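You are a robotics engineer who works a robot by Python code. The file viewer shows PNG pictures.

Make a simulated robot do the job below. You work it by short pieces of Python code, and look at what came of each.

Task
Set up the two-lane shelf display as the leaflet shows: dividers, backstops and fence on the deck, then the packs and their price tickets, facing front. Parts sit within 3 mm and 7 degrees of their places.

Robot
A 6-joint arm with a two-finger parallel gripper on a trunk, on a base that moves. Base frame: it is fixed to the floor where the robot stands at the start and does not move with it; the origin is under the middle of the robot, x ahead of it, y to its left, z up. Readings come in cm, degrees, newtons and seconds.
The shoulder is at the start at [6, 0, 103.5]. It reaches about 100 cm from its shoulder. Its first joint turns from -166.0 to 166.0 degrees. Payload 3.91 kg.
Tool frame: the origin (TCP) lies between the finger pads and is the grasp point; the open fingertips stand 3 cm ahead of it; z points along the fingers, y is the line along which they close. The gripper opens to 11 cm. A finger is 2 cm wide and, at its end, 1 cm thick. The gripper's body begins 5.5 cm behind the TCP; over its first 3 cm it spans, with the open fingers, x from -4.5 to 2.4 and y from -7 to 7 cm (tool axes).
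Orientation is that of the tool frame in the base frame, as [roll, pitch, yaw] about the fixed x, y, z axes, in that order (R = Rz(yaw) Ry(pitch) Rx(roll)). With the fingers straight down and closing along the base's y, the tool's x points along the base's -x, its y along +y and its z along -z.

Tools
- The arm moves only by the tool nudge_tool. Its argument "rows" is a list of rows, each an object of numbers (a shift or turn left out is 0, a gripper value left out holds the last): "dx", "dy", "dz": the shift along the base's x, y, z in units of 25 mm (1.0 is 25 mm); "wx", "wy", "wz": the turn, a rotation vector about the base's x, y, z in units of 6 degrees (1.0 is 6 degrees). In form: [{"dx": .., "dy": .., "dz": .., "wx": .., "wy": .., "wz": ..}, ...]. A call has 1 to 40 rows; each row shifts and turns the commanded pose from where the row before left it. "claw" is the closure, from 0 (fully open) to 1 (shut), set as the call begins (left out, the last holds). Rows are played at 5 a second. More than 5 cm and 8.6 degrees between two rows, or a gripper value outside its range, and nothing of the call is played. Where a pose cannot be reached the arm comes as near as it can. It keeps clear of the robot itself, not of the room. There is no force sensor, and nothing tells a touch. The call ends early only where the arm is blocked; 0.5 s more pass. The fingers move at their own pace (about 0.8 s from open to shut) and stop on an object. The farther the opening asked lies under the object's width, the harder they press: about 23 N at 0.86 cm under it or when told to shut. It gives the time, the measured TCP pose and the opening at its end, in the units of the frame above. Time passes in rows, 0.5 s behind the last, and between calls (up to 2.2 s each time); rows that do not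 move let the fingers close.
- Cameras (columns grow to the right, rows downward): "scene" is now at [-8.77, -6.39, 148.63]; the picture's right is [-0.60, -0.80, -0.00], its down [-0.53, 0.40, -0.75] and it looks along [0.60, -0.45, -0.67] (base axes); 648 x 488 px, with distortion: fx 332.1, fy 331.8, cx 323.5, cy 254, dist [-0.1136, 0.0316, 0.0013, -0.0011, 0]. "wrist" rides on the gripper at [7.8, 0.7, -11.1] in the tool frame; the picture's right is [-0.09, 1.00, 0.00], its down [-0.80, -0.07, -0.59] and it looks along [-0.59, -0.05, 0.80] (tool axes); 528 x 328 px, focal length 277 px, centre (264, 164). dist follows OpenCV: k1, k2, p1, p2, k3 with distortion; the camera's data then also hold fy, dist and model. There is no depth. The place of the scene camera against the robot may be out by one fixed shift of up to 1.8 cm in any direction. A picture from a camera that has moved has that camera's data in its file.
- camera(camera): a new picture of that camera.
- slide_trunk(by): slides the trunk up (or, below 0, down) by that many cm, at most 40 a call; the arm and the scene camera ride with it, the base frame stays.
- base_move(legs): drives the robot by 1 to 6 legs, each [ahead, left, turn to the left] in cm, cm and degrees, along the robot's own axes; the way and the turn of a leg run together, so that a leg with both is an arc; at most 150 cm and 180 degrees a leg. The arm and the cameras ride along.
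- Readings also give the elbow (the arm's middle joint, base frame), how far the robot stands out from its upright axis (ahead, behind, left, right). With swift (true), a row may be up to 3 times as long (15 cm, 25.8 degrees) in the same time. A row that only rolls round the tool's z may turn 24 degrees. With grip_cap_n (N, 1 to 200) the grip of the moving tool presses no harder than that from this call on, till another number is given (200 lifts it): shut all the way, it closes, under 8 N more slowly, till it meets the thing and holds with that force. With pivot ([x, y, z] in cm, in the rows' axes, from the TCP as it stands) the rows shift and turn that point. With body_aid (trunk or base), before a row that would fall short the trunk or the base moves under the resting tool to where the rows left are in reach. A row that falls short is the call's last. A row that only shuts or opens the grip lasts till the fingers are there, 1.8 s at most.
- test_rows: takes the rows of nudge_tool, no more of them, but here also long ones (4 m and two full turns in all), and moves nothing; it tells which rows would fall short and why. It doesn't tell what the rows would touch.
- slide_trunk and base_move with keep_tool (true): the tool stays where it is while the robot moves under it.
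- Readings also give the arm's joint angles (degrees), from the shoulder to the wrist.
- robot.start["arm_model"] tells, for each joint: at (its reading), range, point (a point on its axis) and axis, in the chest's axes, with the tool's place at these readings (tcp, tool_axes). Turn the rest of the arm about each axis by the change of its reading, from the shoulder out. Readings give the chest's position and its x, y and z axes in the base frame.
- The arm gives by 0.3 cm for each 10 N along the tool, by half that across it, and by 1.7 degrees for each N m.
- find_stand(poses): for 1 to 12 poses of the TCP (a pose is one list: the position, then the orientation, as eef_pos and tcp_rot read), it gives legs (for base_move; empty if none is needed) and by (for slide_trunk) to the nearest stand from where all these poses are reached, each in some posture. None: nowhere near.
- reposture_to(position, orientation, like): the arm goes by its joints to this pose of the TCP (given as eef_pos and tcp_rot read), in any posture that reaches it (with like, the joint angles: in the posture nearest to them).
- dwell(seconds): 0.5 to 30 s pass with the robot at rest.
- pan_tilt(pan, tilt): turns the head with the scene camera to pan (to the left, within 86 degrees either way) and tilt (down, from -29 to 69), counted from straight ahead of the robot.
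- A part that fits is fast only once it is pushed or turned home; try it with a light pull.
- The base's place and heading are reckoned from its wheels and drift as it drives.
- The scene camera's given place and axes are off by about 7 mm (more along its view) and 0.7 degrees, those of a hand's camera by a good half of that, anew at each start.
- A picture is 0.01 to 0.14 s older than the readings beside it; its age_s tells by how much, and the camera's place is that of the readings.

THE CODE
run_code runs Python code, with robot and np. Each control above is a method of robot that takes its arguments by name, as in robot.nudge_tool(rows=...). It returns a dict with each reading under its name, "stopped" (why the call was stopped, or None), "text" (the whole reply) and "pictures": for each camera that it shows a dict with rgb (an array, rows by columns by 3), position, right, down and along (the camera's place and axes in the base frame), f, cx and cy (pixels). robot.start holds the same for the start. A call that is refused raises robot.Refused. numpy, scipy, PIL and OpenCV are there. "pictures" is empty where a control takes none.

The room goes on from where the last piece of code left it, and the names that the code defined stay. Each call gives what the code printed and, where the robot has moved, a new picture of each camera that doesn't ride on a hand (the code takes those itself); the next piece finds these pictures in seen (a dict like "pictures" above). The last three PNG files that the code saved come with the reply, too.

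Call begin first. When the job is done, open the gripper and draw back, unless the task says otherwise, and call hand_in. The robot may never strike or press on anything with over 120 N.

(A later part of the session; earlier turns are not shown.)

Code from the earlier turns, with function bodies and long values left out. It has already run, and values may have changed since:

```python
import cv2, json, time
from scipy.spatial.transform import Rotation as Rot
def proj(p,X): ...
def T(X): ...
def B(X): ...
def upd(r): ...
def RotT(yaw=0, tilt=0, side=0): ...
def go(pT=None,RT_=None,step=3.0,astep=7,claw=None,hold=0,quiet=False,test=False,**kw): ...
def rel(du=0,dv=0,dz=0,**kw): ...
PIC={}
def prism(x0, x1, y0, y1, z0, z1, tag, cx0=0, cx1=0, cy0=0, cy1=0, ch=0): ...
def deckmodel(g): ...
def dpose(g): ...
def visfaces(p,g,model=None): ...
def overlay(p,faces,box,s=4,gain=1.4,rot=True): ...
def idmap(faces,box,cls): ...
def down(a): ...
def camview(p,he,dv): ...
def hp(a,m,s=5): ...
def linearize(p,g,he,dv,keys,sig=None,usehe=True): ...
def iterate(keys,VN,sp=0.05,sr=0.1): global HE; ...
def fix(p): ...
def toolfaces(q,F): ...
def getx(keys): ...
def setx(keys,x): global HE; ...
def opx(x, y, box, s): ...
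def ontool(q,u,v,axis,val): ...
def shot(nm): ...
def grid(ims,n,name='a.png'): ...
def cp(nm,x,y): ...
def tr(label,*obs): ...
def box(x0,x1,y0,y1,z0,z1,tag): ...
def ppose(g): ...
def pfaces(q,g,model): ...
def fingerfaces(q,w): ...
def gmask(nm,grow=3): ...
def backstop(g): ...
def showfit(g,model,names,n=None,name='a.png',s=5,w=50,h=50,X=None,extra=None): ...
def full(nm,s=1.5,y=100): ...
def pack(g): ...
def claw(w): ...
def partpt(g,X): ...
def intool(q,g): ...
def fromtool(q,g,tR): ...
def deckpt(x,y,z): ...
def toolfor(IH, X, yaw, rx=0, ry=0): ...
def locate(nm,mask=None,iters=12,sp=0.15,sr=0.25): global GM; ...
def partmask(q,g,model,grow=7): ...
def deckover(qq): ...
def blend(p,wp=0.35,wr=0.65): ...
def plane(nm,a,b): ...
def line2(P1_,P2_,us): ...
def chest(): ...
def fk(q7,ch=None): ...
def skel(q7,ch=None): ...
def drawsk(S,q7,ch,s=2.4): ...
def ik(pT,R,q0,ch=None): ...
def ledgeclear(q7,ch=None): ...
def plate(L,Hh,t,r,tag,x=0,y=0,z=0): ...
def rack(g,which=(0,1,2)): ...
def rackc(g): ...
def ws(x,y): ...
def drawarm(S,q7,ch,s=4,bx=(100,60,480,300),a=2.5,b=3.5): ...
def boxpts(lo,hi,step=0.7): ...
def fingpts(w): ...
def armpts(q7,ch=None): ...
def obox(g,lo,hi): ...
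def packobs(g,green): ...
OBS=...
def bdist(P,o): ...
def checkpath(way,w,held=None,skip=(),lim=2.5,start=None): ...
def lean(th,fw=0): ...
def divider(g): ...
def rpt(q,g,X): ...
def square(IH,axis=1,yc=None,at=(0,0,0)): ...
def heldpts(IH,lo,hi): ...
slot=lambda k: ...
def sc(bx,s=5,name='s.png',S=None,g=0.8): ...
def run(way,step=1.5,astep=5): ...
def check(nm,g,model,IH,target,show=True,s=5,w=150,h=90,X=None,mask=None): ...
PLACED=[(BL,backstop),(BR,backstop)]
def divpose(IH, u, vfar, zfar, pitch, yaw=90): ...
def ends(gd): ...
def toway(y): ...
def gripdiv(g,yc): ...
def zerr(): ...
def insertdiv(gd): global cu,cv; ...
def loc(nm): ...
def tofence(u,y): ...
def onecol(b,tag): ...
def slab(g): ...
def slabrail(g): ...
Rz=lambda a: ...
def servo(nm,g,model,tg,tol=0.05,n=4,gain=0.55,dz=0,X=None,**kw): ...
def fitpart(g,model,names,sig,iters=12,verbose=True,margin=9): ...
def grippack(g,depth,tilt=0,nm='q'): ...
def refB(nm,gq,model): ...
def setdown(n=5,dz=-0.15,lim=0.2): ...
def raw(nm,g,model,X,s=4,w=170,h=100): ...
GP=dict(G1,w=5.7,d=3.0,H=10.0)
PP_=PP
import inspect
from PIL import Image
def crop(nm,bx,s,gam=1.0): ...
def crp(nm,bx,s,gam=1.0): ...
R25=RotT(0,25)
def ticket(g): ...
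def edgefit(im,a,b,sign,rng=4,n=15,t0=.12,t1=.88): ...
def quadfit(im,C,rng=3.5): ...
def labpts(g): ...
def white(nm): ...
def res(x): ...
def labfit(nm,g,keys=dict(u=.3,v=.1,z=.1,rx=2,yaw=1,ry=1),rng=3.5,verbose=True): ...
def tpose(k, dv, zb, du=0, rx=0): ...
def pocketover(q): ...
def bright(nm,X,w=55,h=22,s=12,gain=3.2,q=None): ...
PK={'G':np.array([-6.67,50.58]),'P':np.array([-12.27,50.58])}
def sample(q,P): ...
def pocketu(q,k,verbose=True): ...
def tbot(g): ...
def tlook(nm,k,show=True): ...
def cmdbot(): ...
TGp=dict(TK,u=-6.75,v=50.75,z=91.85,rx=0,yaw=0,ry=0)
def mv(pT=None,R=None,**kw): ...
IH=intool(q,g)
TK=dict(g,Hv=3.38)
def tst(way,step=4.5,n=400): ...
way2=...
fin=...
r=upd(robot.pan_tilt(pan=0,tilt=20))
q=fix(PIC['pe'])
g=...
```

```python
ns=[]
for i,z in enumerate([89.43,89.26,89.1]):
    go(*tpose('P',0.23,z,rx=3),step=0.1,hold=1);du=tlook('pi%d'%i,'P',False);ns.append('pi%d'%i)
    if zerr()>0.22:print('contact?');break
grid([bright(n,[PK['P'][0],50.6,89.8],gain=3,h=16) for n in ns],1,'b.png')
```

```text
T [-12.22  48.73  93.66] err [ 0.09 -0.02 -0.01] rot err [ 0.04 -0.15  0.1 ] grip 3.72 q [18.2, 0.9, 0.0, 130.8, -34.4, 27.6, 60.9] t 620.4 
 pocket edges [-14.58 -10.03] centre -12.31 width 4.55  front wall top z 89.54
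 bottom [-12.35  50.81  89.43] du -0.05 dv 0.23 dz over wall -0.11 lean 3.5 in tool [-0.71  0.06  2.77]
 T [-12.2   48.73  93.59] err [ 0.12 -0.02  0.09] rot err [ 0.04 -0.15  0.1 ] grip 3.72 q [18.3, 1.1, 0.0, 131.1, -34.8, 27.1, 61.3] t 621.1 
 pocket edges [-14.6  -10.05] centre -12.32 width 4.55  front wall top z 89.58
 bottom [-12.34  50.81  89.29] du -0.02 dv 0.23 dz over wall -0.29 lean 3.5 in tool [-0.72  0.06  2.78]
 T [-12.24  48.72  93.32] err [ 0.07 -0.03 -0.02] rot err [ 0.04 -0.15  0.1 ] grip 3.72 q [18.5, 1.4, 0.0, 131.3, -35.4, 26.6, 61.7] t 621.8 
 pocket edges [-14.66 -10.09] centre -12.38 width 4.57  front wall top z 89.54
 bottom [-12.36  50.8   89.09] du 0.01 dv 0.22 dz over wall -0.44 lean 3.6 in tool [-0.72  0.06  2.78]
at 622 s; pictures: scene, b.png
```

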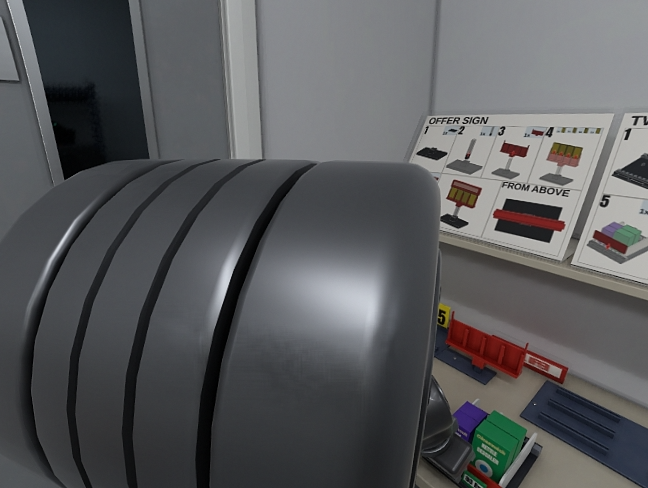

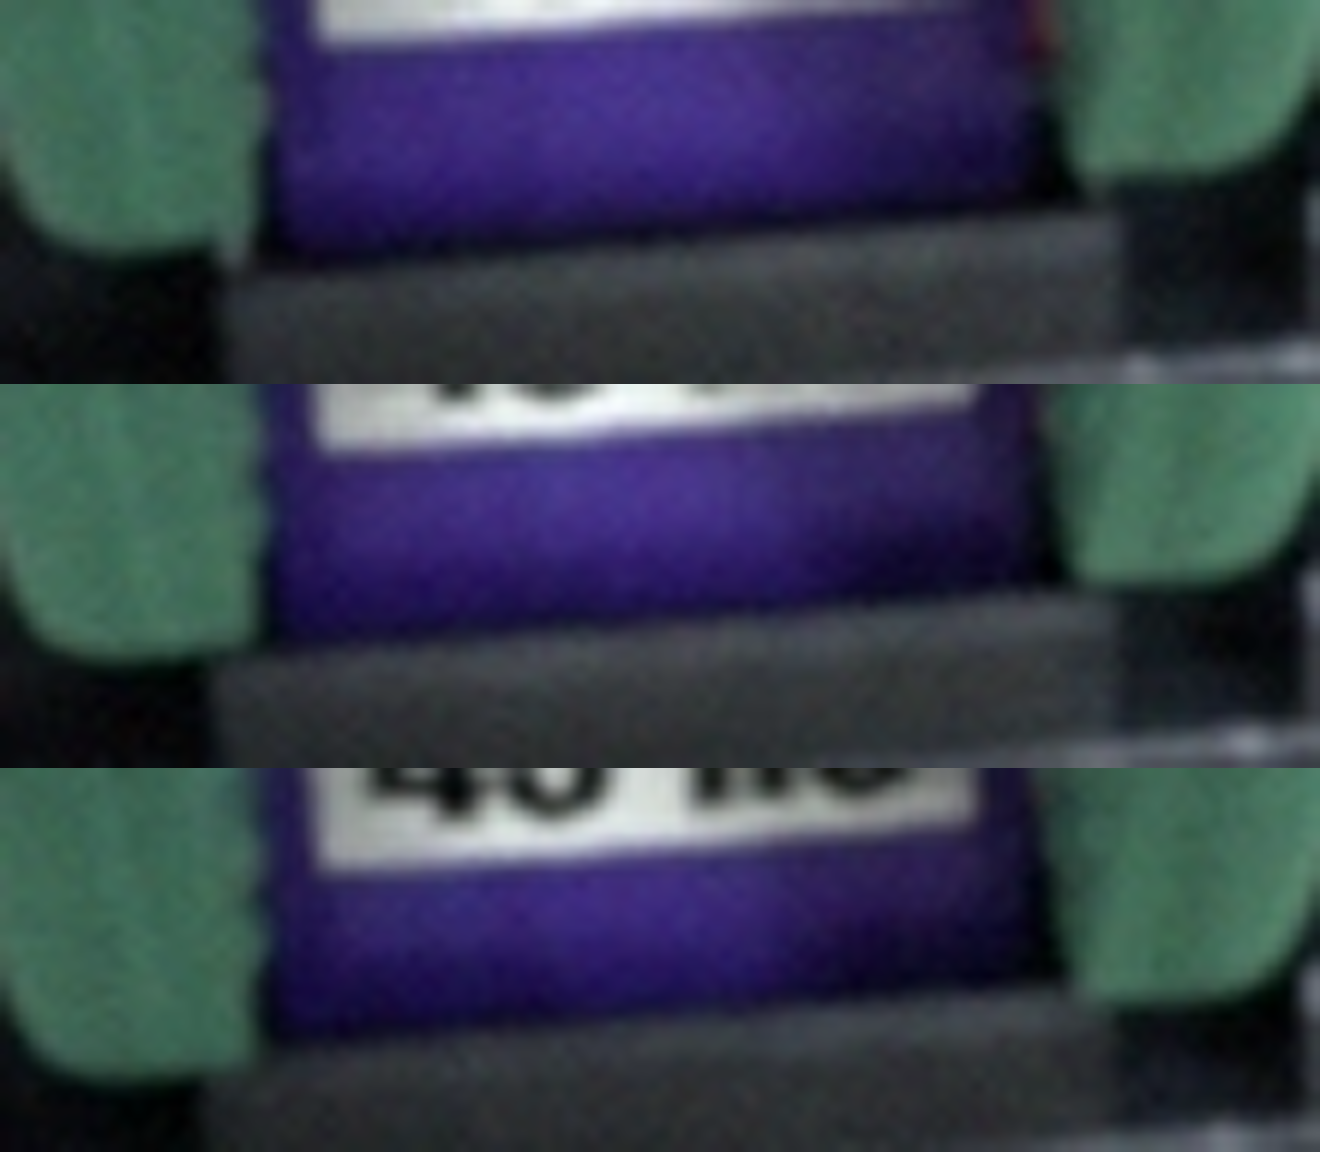

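```python
ns=[]
for i,(z,rx) in enumerate([(88.9,2.3),(88.72,1.6),(88.55,1.2),(88.4,1.0),(88.26,1.0),(88.12,1.0)]):
    go(*tpose('P',0.22,z,rx=rx),step=0.1,astep=1,hold=1);du=tlook('pj%d'%i,'P',False);ns.append('pj%d'%i)
    if zerr()>0.22:print('contact?');break
grid([bright(n,[-9.6,50.6,90.2],gain=2.2,h=20,w=85,s=8) for n in ns[-4:]],1,'b.png')
```

```text
T [-12.21  48.76  93.06] err [ 0.1  -0.03 -0.11] rot err [-0.16 -0.23  0.16] grip 3.72 q [18.7, 1.8, 0.0, 130.9, -33.9, 27.0, 60.2] t 622.5 
 pocket edges [-14.68 -10.1 ] centre -12.39 width 4.59  front wall top z 89.49
 bottom [-12.35  50.78  88.86] du 0.05 dv 0.20 dz over wall -0.63 lean 2.5 in tool [-0.72  0.06  2.78]
 T [-12.12  48.84  92.94] err [ 0.19 -0.   -0.07] rot err [-0.16 -0.23  0.16] grip 3.72 q [18.7, 2.2, 0.0, 130.4, -32.5, 27.4, 59.0] t 623.4 
 pocket edges [-14.93  -9.91] centre -12.42 width 5.02  front wall top z 89.50
 bottom [-12.31  50.79  88.69] du 0.11 dv 0.21 dz over wall -0.81 lean 1.9 in tool [-0.72  0.06  2.78]
 T [-12.23  48.89  92.86] err [0.08 0.02 0.  ] rot err [0.14 0.12 0.14] grip 3.72 q [19.0, 2.3, 0.0, 130.2, -31.6, 27.2, 58.1] t 624.2 
 pocket edges [-14.93  -9.98] centre -12.45 width 4.94  front wall top z 89.48
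 bottom [-12.37  50.81  88.55] du 0.09 dv 0.23 dz over wall -0.93 lean 1.5 in tool [-0.71  0.06  2.78]
 T [-12.27  48.89  92.85] err [0.04 0.01 0.14] rot err [ 0.24 -0.23  0.06] grip 3.72 q [18.7, 2.4, 0.0, 130.1, -31.8, 27.6, 58.4] t 624.9 
 pocket edges [-14.93  -9.99] centre -12.46 width 4.93  front wall top z 89.38
 bottom [-12.36  50.81  88.45] du 0.10 dv 0.23 dz over wall -0.93 lean 1.4 in tool [-0.72  0.06  2.79]
 T [-12.27  48.88  92.82] err [ 0.04 -0.01  0.25] rot err [ 0.24 -0.23  0.06] grip 3.74 q [18.8, 2.5, 0.0, 130.3, -32.1, 27.3, 58.5] t 625.5 
 pocket edges [-14.92  -9.9 ] centre -12.41 width 5.02  front wall top z 89.36
 bottom [-12.36  50.81  88.41] du 0.05 dv 0.23 dz over wall -0.95 lean 1.3 in tool [-0.72  0.06  2.77]
contact?
at 626 s; pictures: scene, b.png
```

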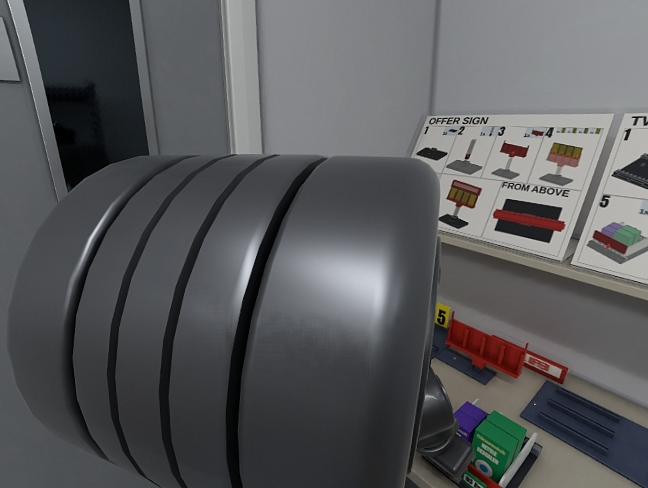

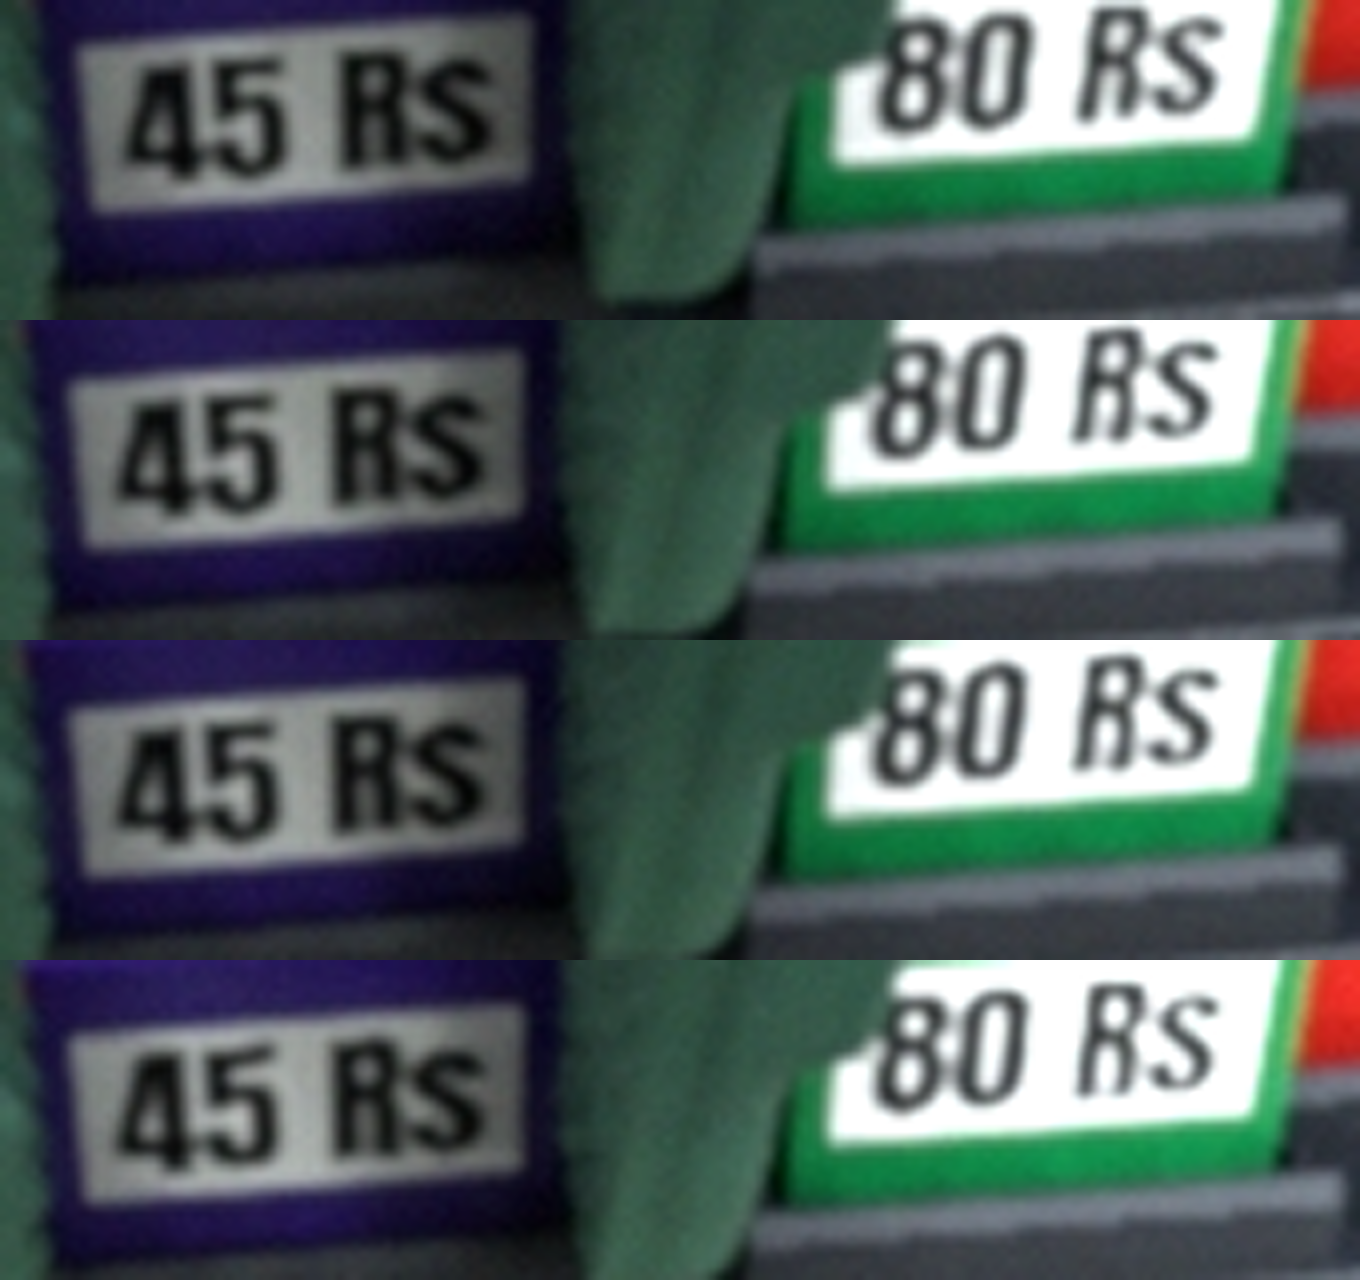

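```python
rel(dz=0.17,hold=1)
go(claw=claw(4.35),hold=5)
q=shot('pk0')
rel(dv=-0.7,dz=0.6,step=0.3,hold=1,quiet=True)
rel(dv=-0.3,dz=3.0,step=0.6,hold=2)
tst([(np.array([-9.5,48.2,97.5]),R25)])
mv(np.array([-9.5,48.2,97.5]),R25,step=1,hold=1)
go(claw=0,hold=5,quiet=True)
q=shot('pk1')
TPp=dict(TK,u=-12.35,v=50.8,z=91.9,rx=0,yaw=0,ry=0)
gP=labfit('pk1',TPp);gG=labfit('pk1',dict(TPp,u=-6.75));pocketu(q,'P');pocketu(q,'G')
grid([np.ascontiguousarray(overlay(q,[],(130,0,400,200),5,1.3))],1,'a.png')
```

```text
T [-12.26  48.9   92.84] err [0.05 0.01 0.1 ] rot err [ 0.04 -0.15  0.21] grip 3.71 q [18.8, 2.5, 0.0, 130.0, -31.4, 27.6, 57.8] t 626.0 
 T [-12.18  48.95  92.74] err [ 0.14  0.06 -0.  ] rot err [-0.16 -0.32  0.32] grip 4.33 q [18.7, 2.8, 0.0, 130.2, -31.8, 27.4, 58.3] t 629.0 
 T [-12.26  47.75  96.33] err [ 0.05 -0.14 -0.01] rot err [-0.16 -0.32  0.32] grip 4.33 q [16.2, -3.6, 0.0, 126.6, -25.4, 37.1, 52.6] t 631.9 
[1] every row is in reach
 T [-9.42 48.07 97.42] err [ 0.08 -0.13 -0.08] rot err [-0.1  -0.09  0.02] grip 4.33 q [23.2, -5.1, 0.0, 123.6, -17.9, 40.7, 39.5] t 633.3 
pk1 {'u': -12.35, 'v': 50.85, 'z': 92.01, 'rx': -2.0, 'yaw': -0.05, 'ry': -0.23} cost 1.7
pk1 {'u': -6.64, 'v': 50.88, 'z': 91.98, 'rx': -1.8, 'yaw': 0.17, 'ry': 0.3} cost 1.3
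 pocket edges [-14.58 -10.01] centre -12.29 width 4.57  front wall top z 89.58
 pocket edges [-9.08 -4.46] centre -6.77 width 4.61  front wall top z 89.57
at 636 s; pictures: scene, a.png
```

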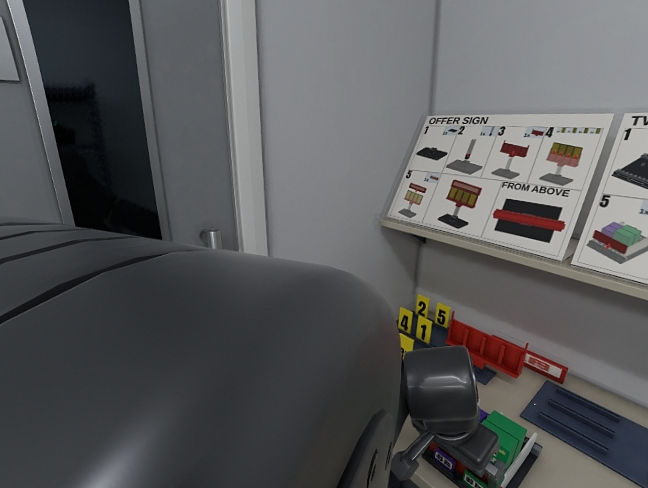

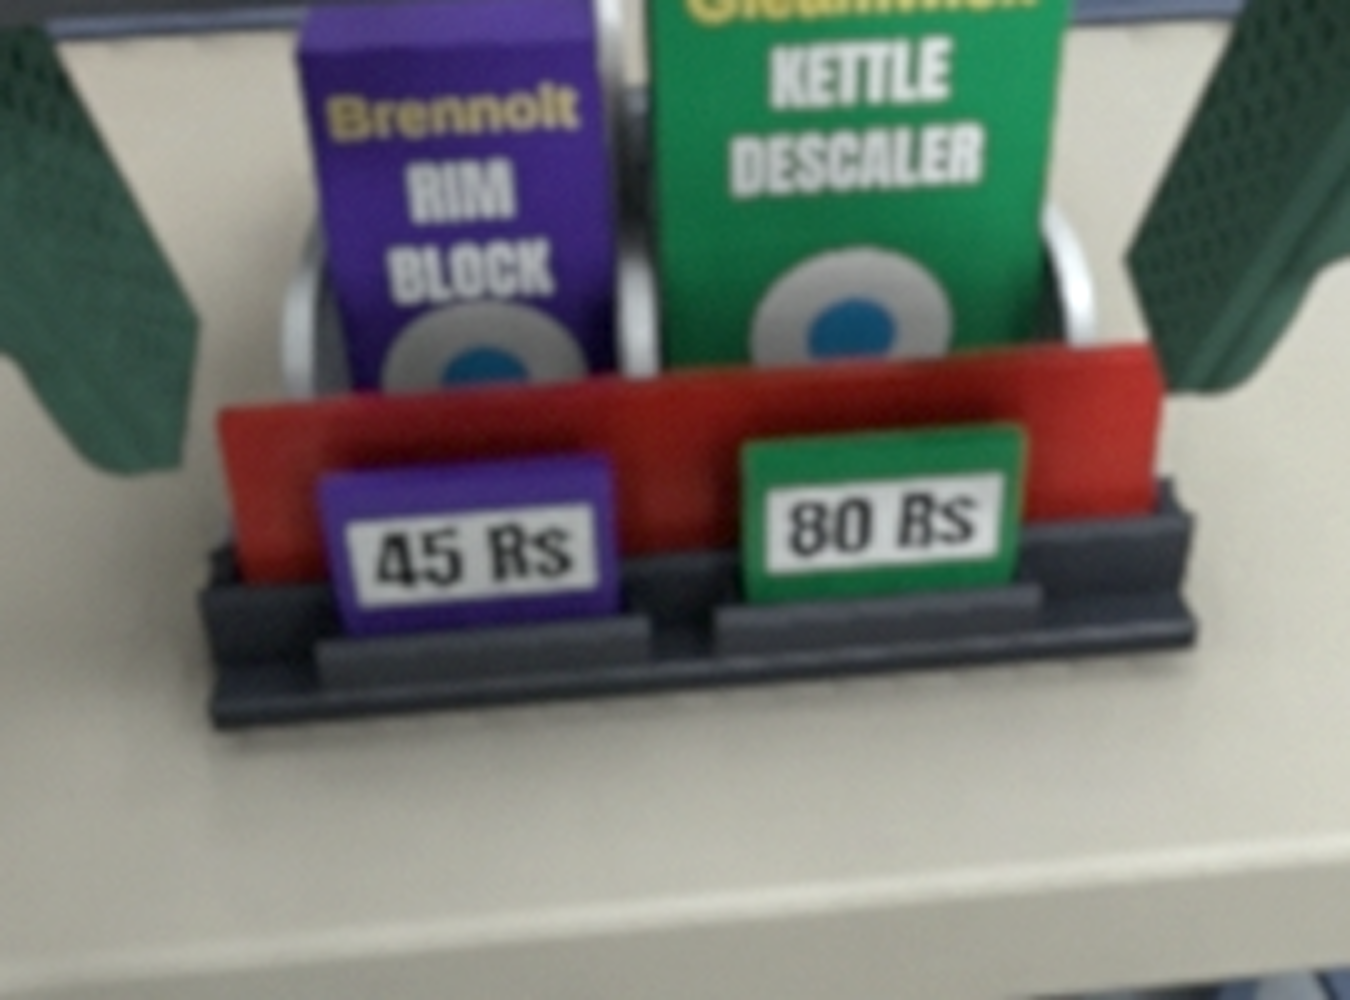

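```python
OBS['TPp']=obox(TPp,[-1.9,-.2,80],[1.9,.2,91.9])
way=[(np.array([-9.3,48.7,102]),RotT(0,20)),(np.array([-9,53,107]),RotT(0,8)),(np.array([-9,62,106]),RotT(0,-5)),(np.array([-9,60,106]),RotT(90,0)),(np.array([-5,60,104]),RotT(90,0))]
checkpath(way,11,lim=4);tst(way)
print([n for n in PIC if n.lower().startswith('l')])
import os;print(os.listdir('.'))
```

```text
[ -9.3  48.7 102. ] q [ 23.   6.   0. 104. -14.  79. 177.] min|q5| 41 max|q6| 177 {'fing-DL': 1.9, 'fing-DR': 2.5, 'fing-FN': 2.6, 'fing-K2': -0.2, 'fing-K4': -0.0, 'fing-TGp': 3.5, 'fing-TPp': 3.2, 'fing-K1': 1.6, 'fing-K3': 0.8}
[ -9.  53. 107.] q [ 29.  14.   0.  86. -10.  97. 166.] min|q5| 82 max|q6| 174 {'fing-K3': 3.4, 'fing-K4': 2.5}
[ -9.  62. 106.] q [ 34.  31.   0.  67.  -8. 110. 157.] min|q5| 98 max|q6| 164 {'arm-ledge': 0.5, 'arm-leaf': 2.8}
[ -9.  60. 106.] q [ 26.  12.   0.  94. -26.  70.  85.] min|q5| 70 max|q6| 153 {'arm-ledge': 1.2, 'arm-leaf': 3.4}
[ -5.  60. 104.] q [ 32.  12.   0.  98. -26.  64.  81.] min|q5| 64 max|q6| 84 {'fing-K3': 3.2, 'fing-K4': 3.2}
[21, 23, 26, 39, 40] would fall short: row 21 (row 21: joint 6 at its end (1 is at the shoulder); short by 0.2 cm and 5.0 degrees; another posture of the arm reaches the last pose; with body_aid the robot looks for a place from which the rows are in reach)
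['L1', 'l0', 'l1']
['now.json', '.link', '.new', 'a.png', '.mark', 's.png', 'w.png', '.shown', 'printed.txt', 'pics', 'b.png']
at 636 s; pictures: scene
```

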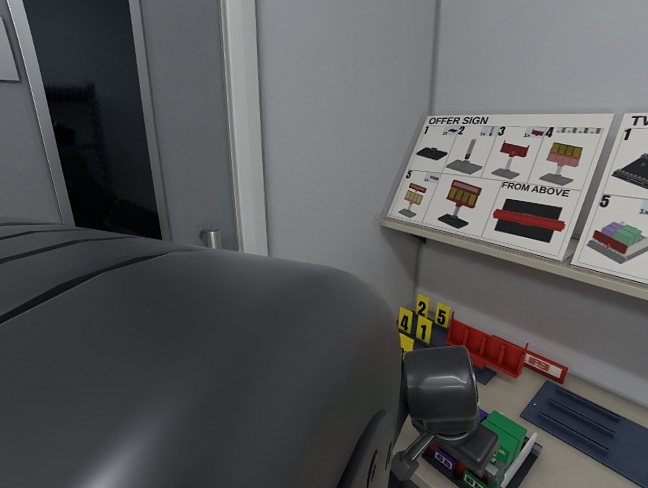

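```python
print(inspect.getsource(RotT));print(R25.round(3),RotT(0,25).round(3))
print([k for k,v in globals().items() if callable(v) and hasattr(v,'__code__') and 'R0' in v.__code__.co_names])
```

```text
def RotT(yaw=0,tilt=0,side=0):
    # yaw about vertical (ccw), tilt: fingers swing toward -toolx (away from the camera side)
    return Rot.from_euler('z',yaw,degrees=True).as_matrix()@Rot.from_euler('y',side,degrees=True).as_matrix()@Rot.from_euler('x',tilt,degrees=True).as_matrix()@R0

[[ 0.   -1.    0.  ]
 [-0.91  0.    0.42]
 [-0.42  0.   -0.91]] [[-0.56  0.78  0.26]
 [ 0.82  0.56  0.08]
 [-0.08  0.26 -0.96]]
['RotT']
at 636 s; pictures: none, as the robot has not moved
```

```python
R0=Rot.from_euler('x',-25,degrees=True).as_matrix()@R25;R0=R0.round();print(R0,np.abs(RotT(0,25)-R25).max())
way=[(np.array([-9.3,48.7,102]),RotT(0,20)),(np.array([-9,53,107]),RotT(0,8)),(np.array([-9,61,106]),RotT(0,0)),(np.array([-9,60,106]),RotT(90,0)),(np.array([-5,60,104.5]),RotT(90,0))]
checkpath(way,11,lim=4);tst(way)
```

```text
[[ 0. -1.  0.]
 [-1.  0.  0.]
 [ 0.  0. -1.]] 0.0
[ -9.3  48.7 102. ] q [ 26.  -6.   0. 114. -10.  55.  30.] min|q5| 45 max|q6| 36 {'fing-DL': 3.2, 'fing-DR': 3.2, 'fing-FN': 3.9, 'fing-K2': 2.8, 'fing-K4': 2.7}
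[ -9.  53. 107.] q [33.  3.  0. 95. -3. 75. 19.] min|q5| 59 max|q6| 27 {'fing-K2': 3.9, 'fing-K4': 2.7}
[ -9.  61. 106.] q [37. 17.  0. 80.  0. 82. 14.] min|q5| 76 max|q6| 18 {}
[ -9.  60. 106.] q [ 37.  16.   0.  82.   0.  82. -76.] min|q5| 82 max|q6| 76 {}
[ -5.   60.  104.5] q [ 42.  16.   0.  84.   0.  80. -81.] min|q5| 80 max|q6| 81 {'fing-K3': 3.5, 'fing-K4': 3.0}
[2, 4, 6, 19, 20] every row is in reach
at 636 s; pictures: scene
```

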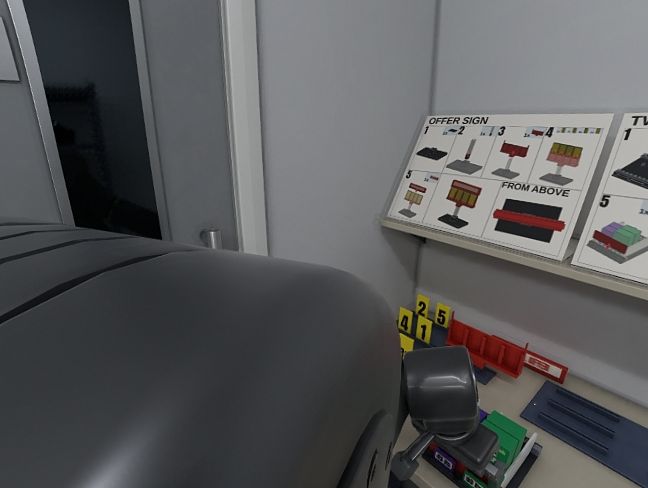

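```python
way=[(np.array([-9.3,48.7,102]),RotT(0,20)),(np.array([-9,52,107.5]),RotT(0,8)),(np.array([-9,57,108]),RotT(0,0)),(np.array([-6,61.5,106]),RotT(90,0)),(np.array([-12,62,106]),RotT(90,0)),(np.array([-6,54,106]),RotT(90,0))]
checkpath(way,11,lim=4);tst(way)
for i,w in enumerate(way):
    run([w],step=1.5,astep=6);go(hold=2,quiet=True);shot('z%d'%i)
grid([full('z1',2.6,110),full('z2',2.6,110)],1,'a.png')
grid([full('z3',2.6,110),full('z4',2.6,110)],1,'b.png')
```

```text
[ -9.3  48.7 102. ] q [ 26.  -6.   0. 114. -10.  55.  30.] min|q5| 45 max|q6| 36 {'fing-DL': 3.2, 'fing-DR': 3.2, 'fing-FN': 3.9, 'fing-K2': 2.8, 'fing-K4': 2.7}
[ -9.   52.  107.5] q [32.  1.  0. 96. -3. 76. 20.] min|q5| 59 max|q6| 27 {'fing-K4': 2.9}
[ -9.  57. 108.] q [36. 11.  0. 84.  0. 85. 15.] min|q5| 78 max|q6| 18 {}
[ -6.   61.5 106. ] q [ 41.  18.   0.  80.   0.  83. -80.] min|q5| 83 max|q6| 80 {}
[-12.  62. 106.] q [ 34.  19.   0.  78.   0.  83. -73.] min|q5| 83 max|q6| 78 {}
[ -6.  54. 106.] q [ 39.   8.   0.  91.   0.  81. -78.] min|q5| 81 max|q6| 78 {}
[2, 4, 6, 19, 21, 24] every row is in reach
 T [ -9.32  48.62 102.06] err [-0.02 -0.07  0.05] rot err [-0.17  0.08  0.08] grip 11.04 q [25.7, -6.5, 0.0, 113.6, -10.1, 55.2, 30.0] t 636.8 
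 T [ -8.97  52.09 107.48] err [ 0.03  0.08 -0.02] rot err [ 0.18 -0.09  0.22] grip 11.04 q [31.8, 0.9, 0.0, 95.7, -2.9, 75.7, 19.8] t 638.9 
 T [ -8.98  57.09 107.92] err [ 0.02  0.08 -0.07] rot err [-0.27  0.18 -0.12] grip 11.04 q [36.0, 11.3, 0.0, 83.7, 0.2, 85.1, 15.5] t 640.8 
 T [ -5.96  61.59 106.  ] err [0.04 0.08 0.  ] rot err [-0.09 -0.09 -0.03] grip 11.04 q [41.2, 17.5, 0.0, 79.5, -0.2, 83.0, -79.9] t 645.8 
 T [-11.98  62.   106.14] err [ 0.02 -0.    0.13] rot err [-0.18 -0.18 -0.13] grip 11.04 q [33.7, 18.9, 0.0, 77.8, -0.2, 83.4, -72.3] t 648.1 
 T [ -5.88  54.   106.18] err [0.11 0.   0.17] rot err [-0.09 -0.09 -0.13] grip 11.04 q [39.1, 7.6, 0.0, 90.7, -0.2, 81.6, -77.7] t 650.6
at 651 s; pictures: scene, a.png, b.png
```

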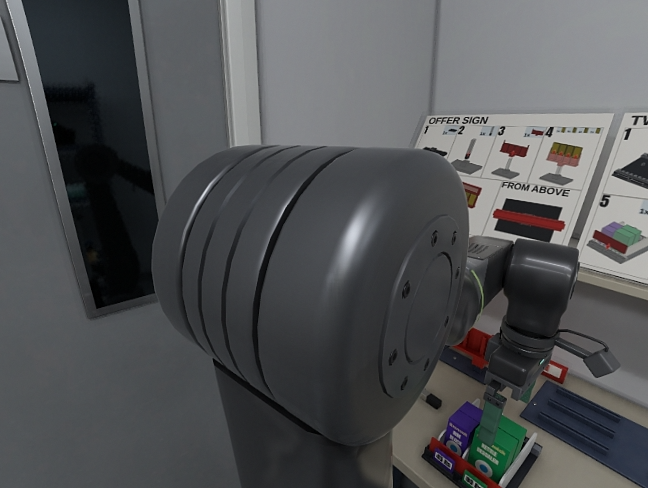

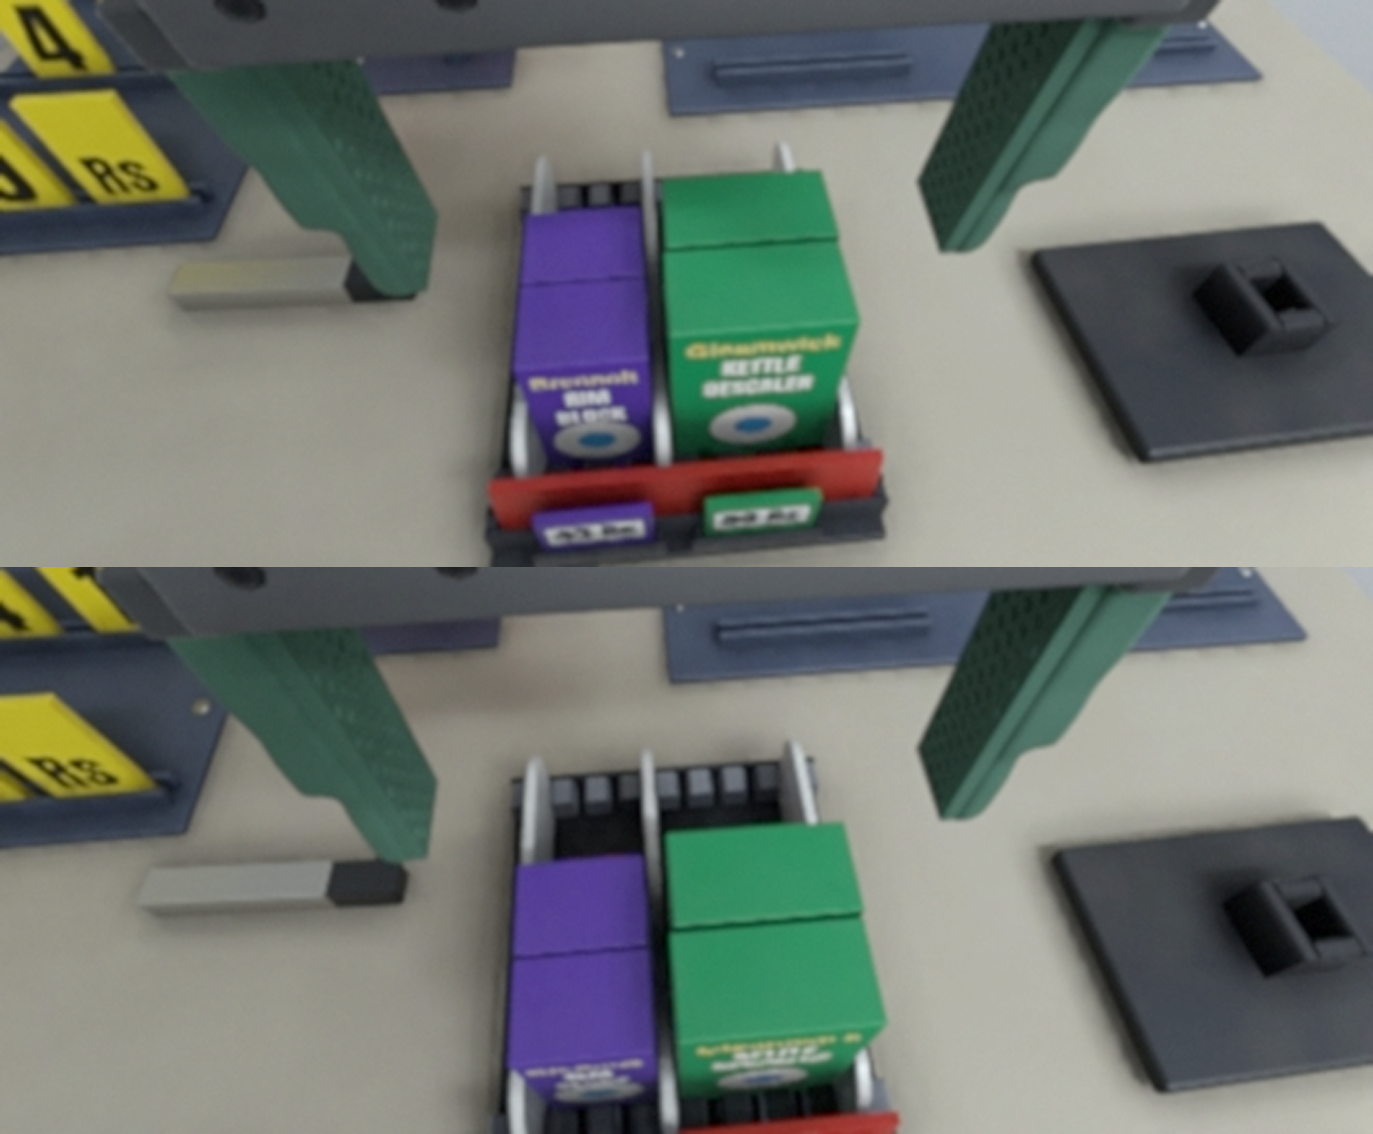

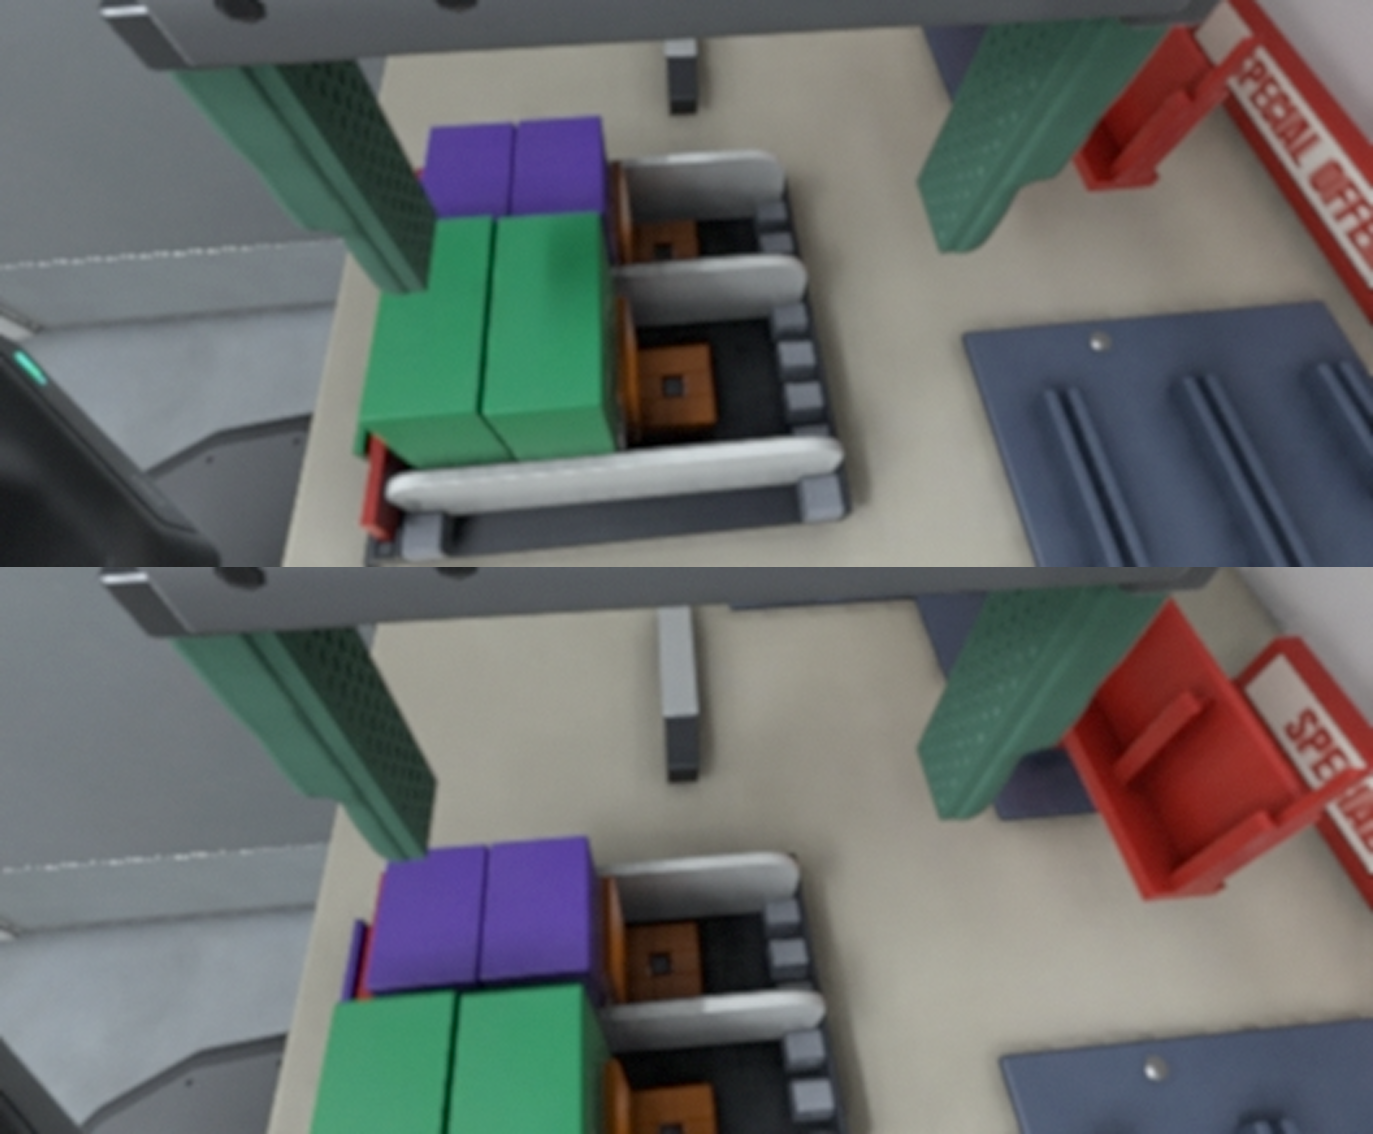

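```python
nom=[]
for x,D in[(-3.2,PP_),(2.4,GP)]:
    for y in(-1.5,-4.6):
        p=deckpt(x,y,0);nom.append((dict(D,u=p[0],v=p[1],z=88.5,yaw=0,rx=0,ry=0),pack))
nom+=PLACED[2:6]
def allov(q):
    F=[]
    for g,m in nom:F+=[f for f in pfaces(q,g,m) if m is not pack or f[0].endswith('t')]
    return F+deckover(q)
ims=[]
for nm in ['z3','z4','z5','z2']:
    q=fix(PIC[nm]);c=proj(q,B([-9,58,93]))[0];x0=int(np.clip(c[0]-115,0,298));y0=int(np.clip(c[1]-85,0,40))
    ims.append(np.ascontiguousarray(overlay(q,allov(q),(x0,y0,x0+230,y0+170),5,1.25)))
grid(ims[:2],1,'a.png');grid(ims[2:],1,'b.png')
for n in ['L1','l0','l1']:
    q=fix(PIC[n]);print(n,T(q['position']).round(1),T(q['along']).round(2))
```

```text
L1 [  6.9  46.5 140.1] [0.04 1.   0.02]
l0 [ 21.1  47.1 112. ] [0.06 0.95 0.31]
l1 [ 21.1  46.4 133.2] [ 0.06  1.   -0.07]
at 651 s; pictures: a.png, b.png
```

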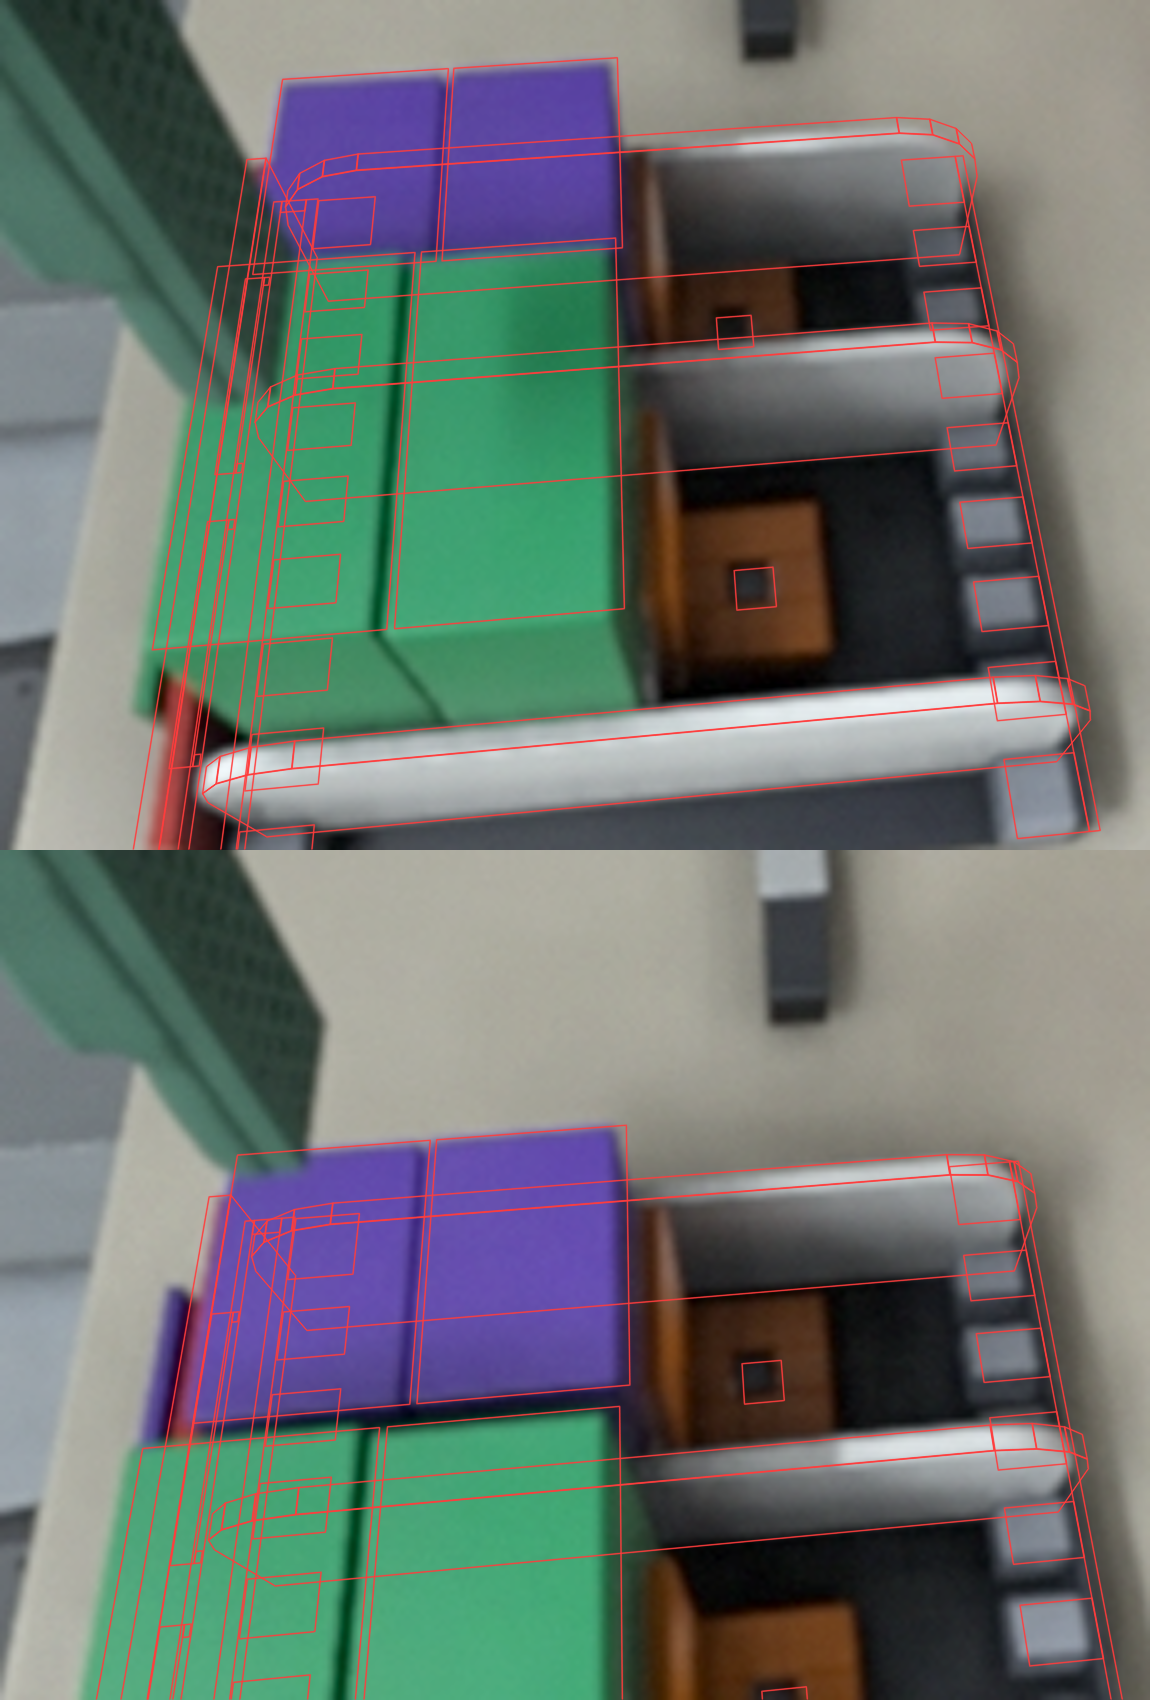

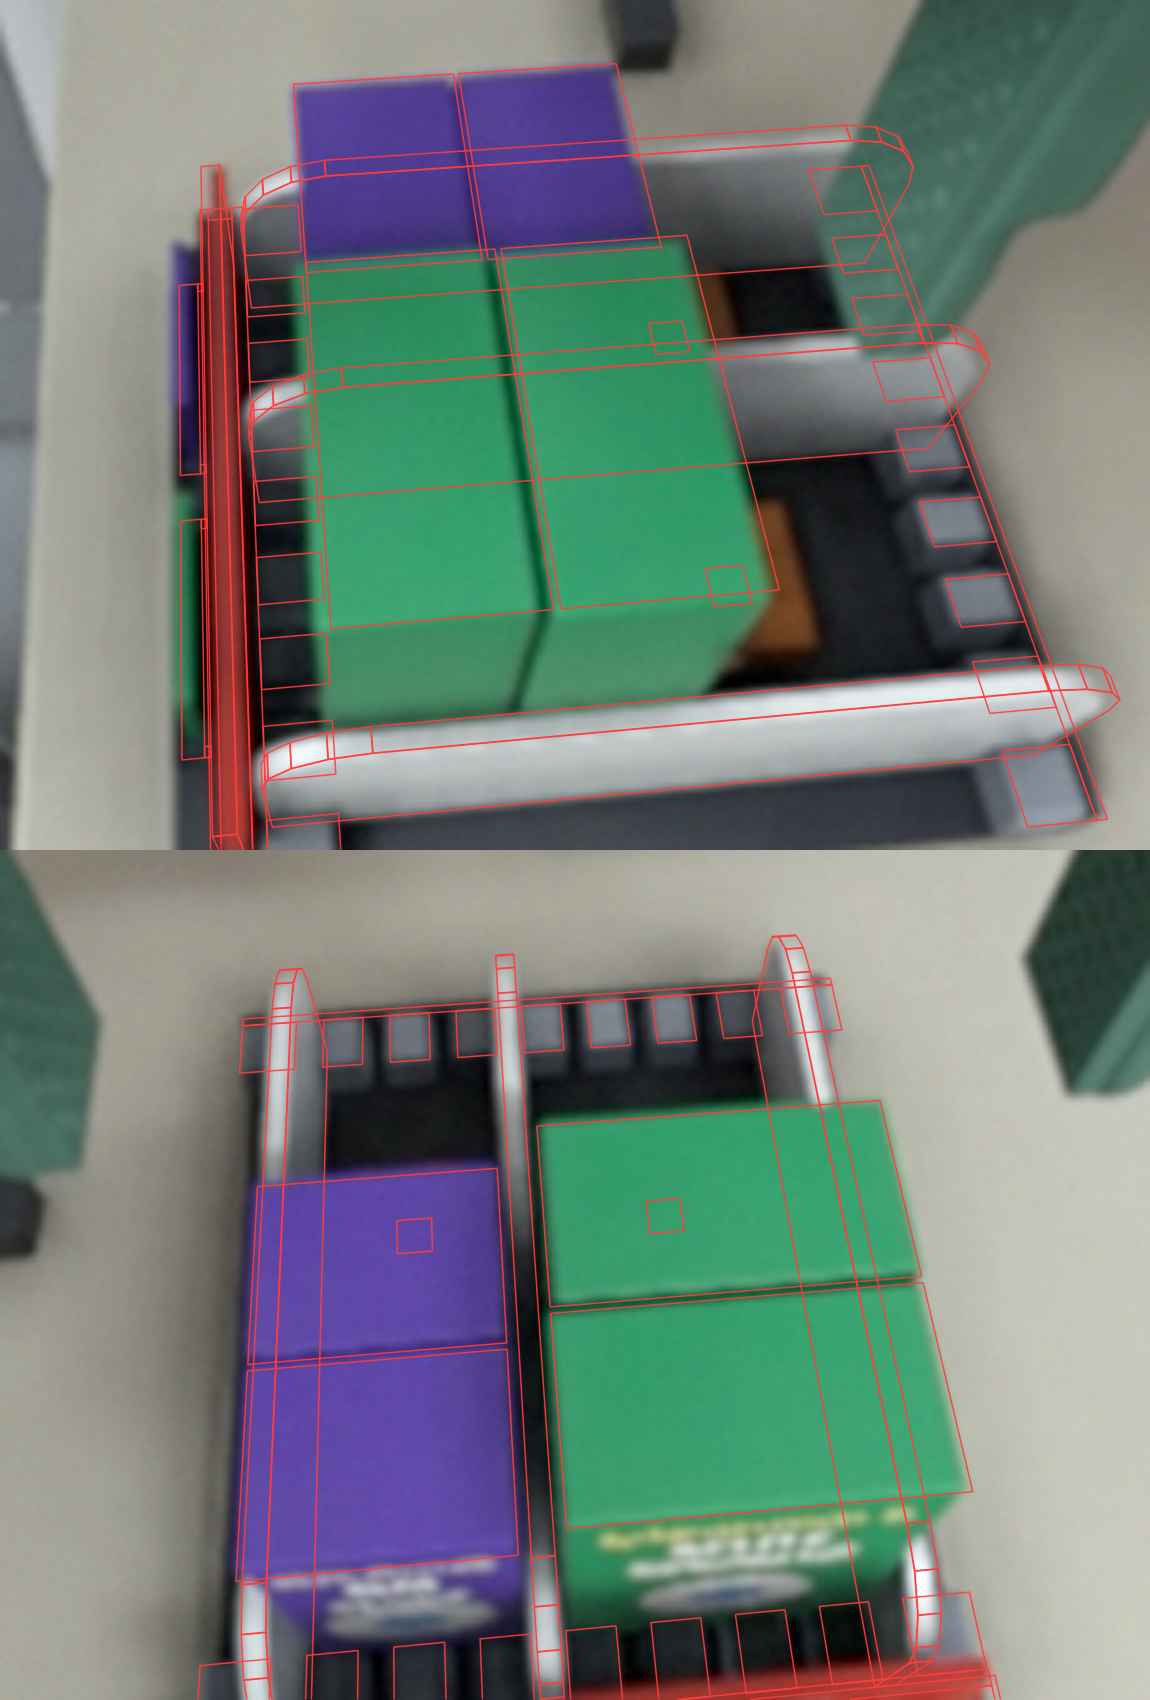

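```python
grid([full('L1',2.6,110),full('l1',2.6,110)],1,'a.png')
ims=[bright('l1',T(fix(PIC['l1'])['position'])+np.array([0,30,0]),w=10,h=10)]
q=fix(PIC['l1']);im=np.ascontiguousarray(PIC['l1']['rgb'][:215][::-1,::-1]);print(im.shape)
Image.fromarray(cv2.resize(im[:,110:400],None,fx=5,fy=5,interpolation=cv2.INTER_CUBIC)).save('b.png')
```

```text
(215, 528, 3)
at 651 s; pictures: a.png, b.png
```

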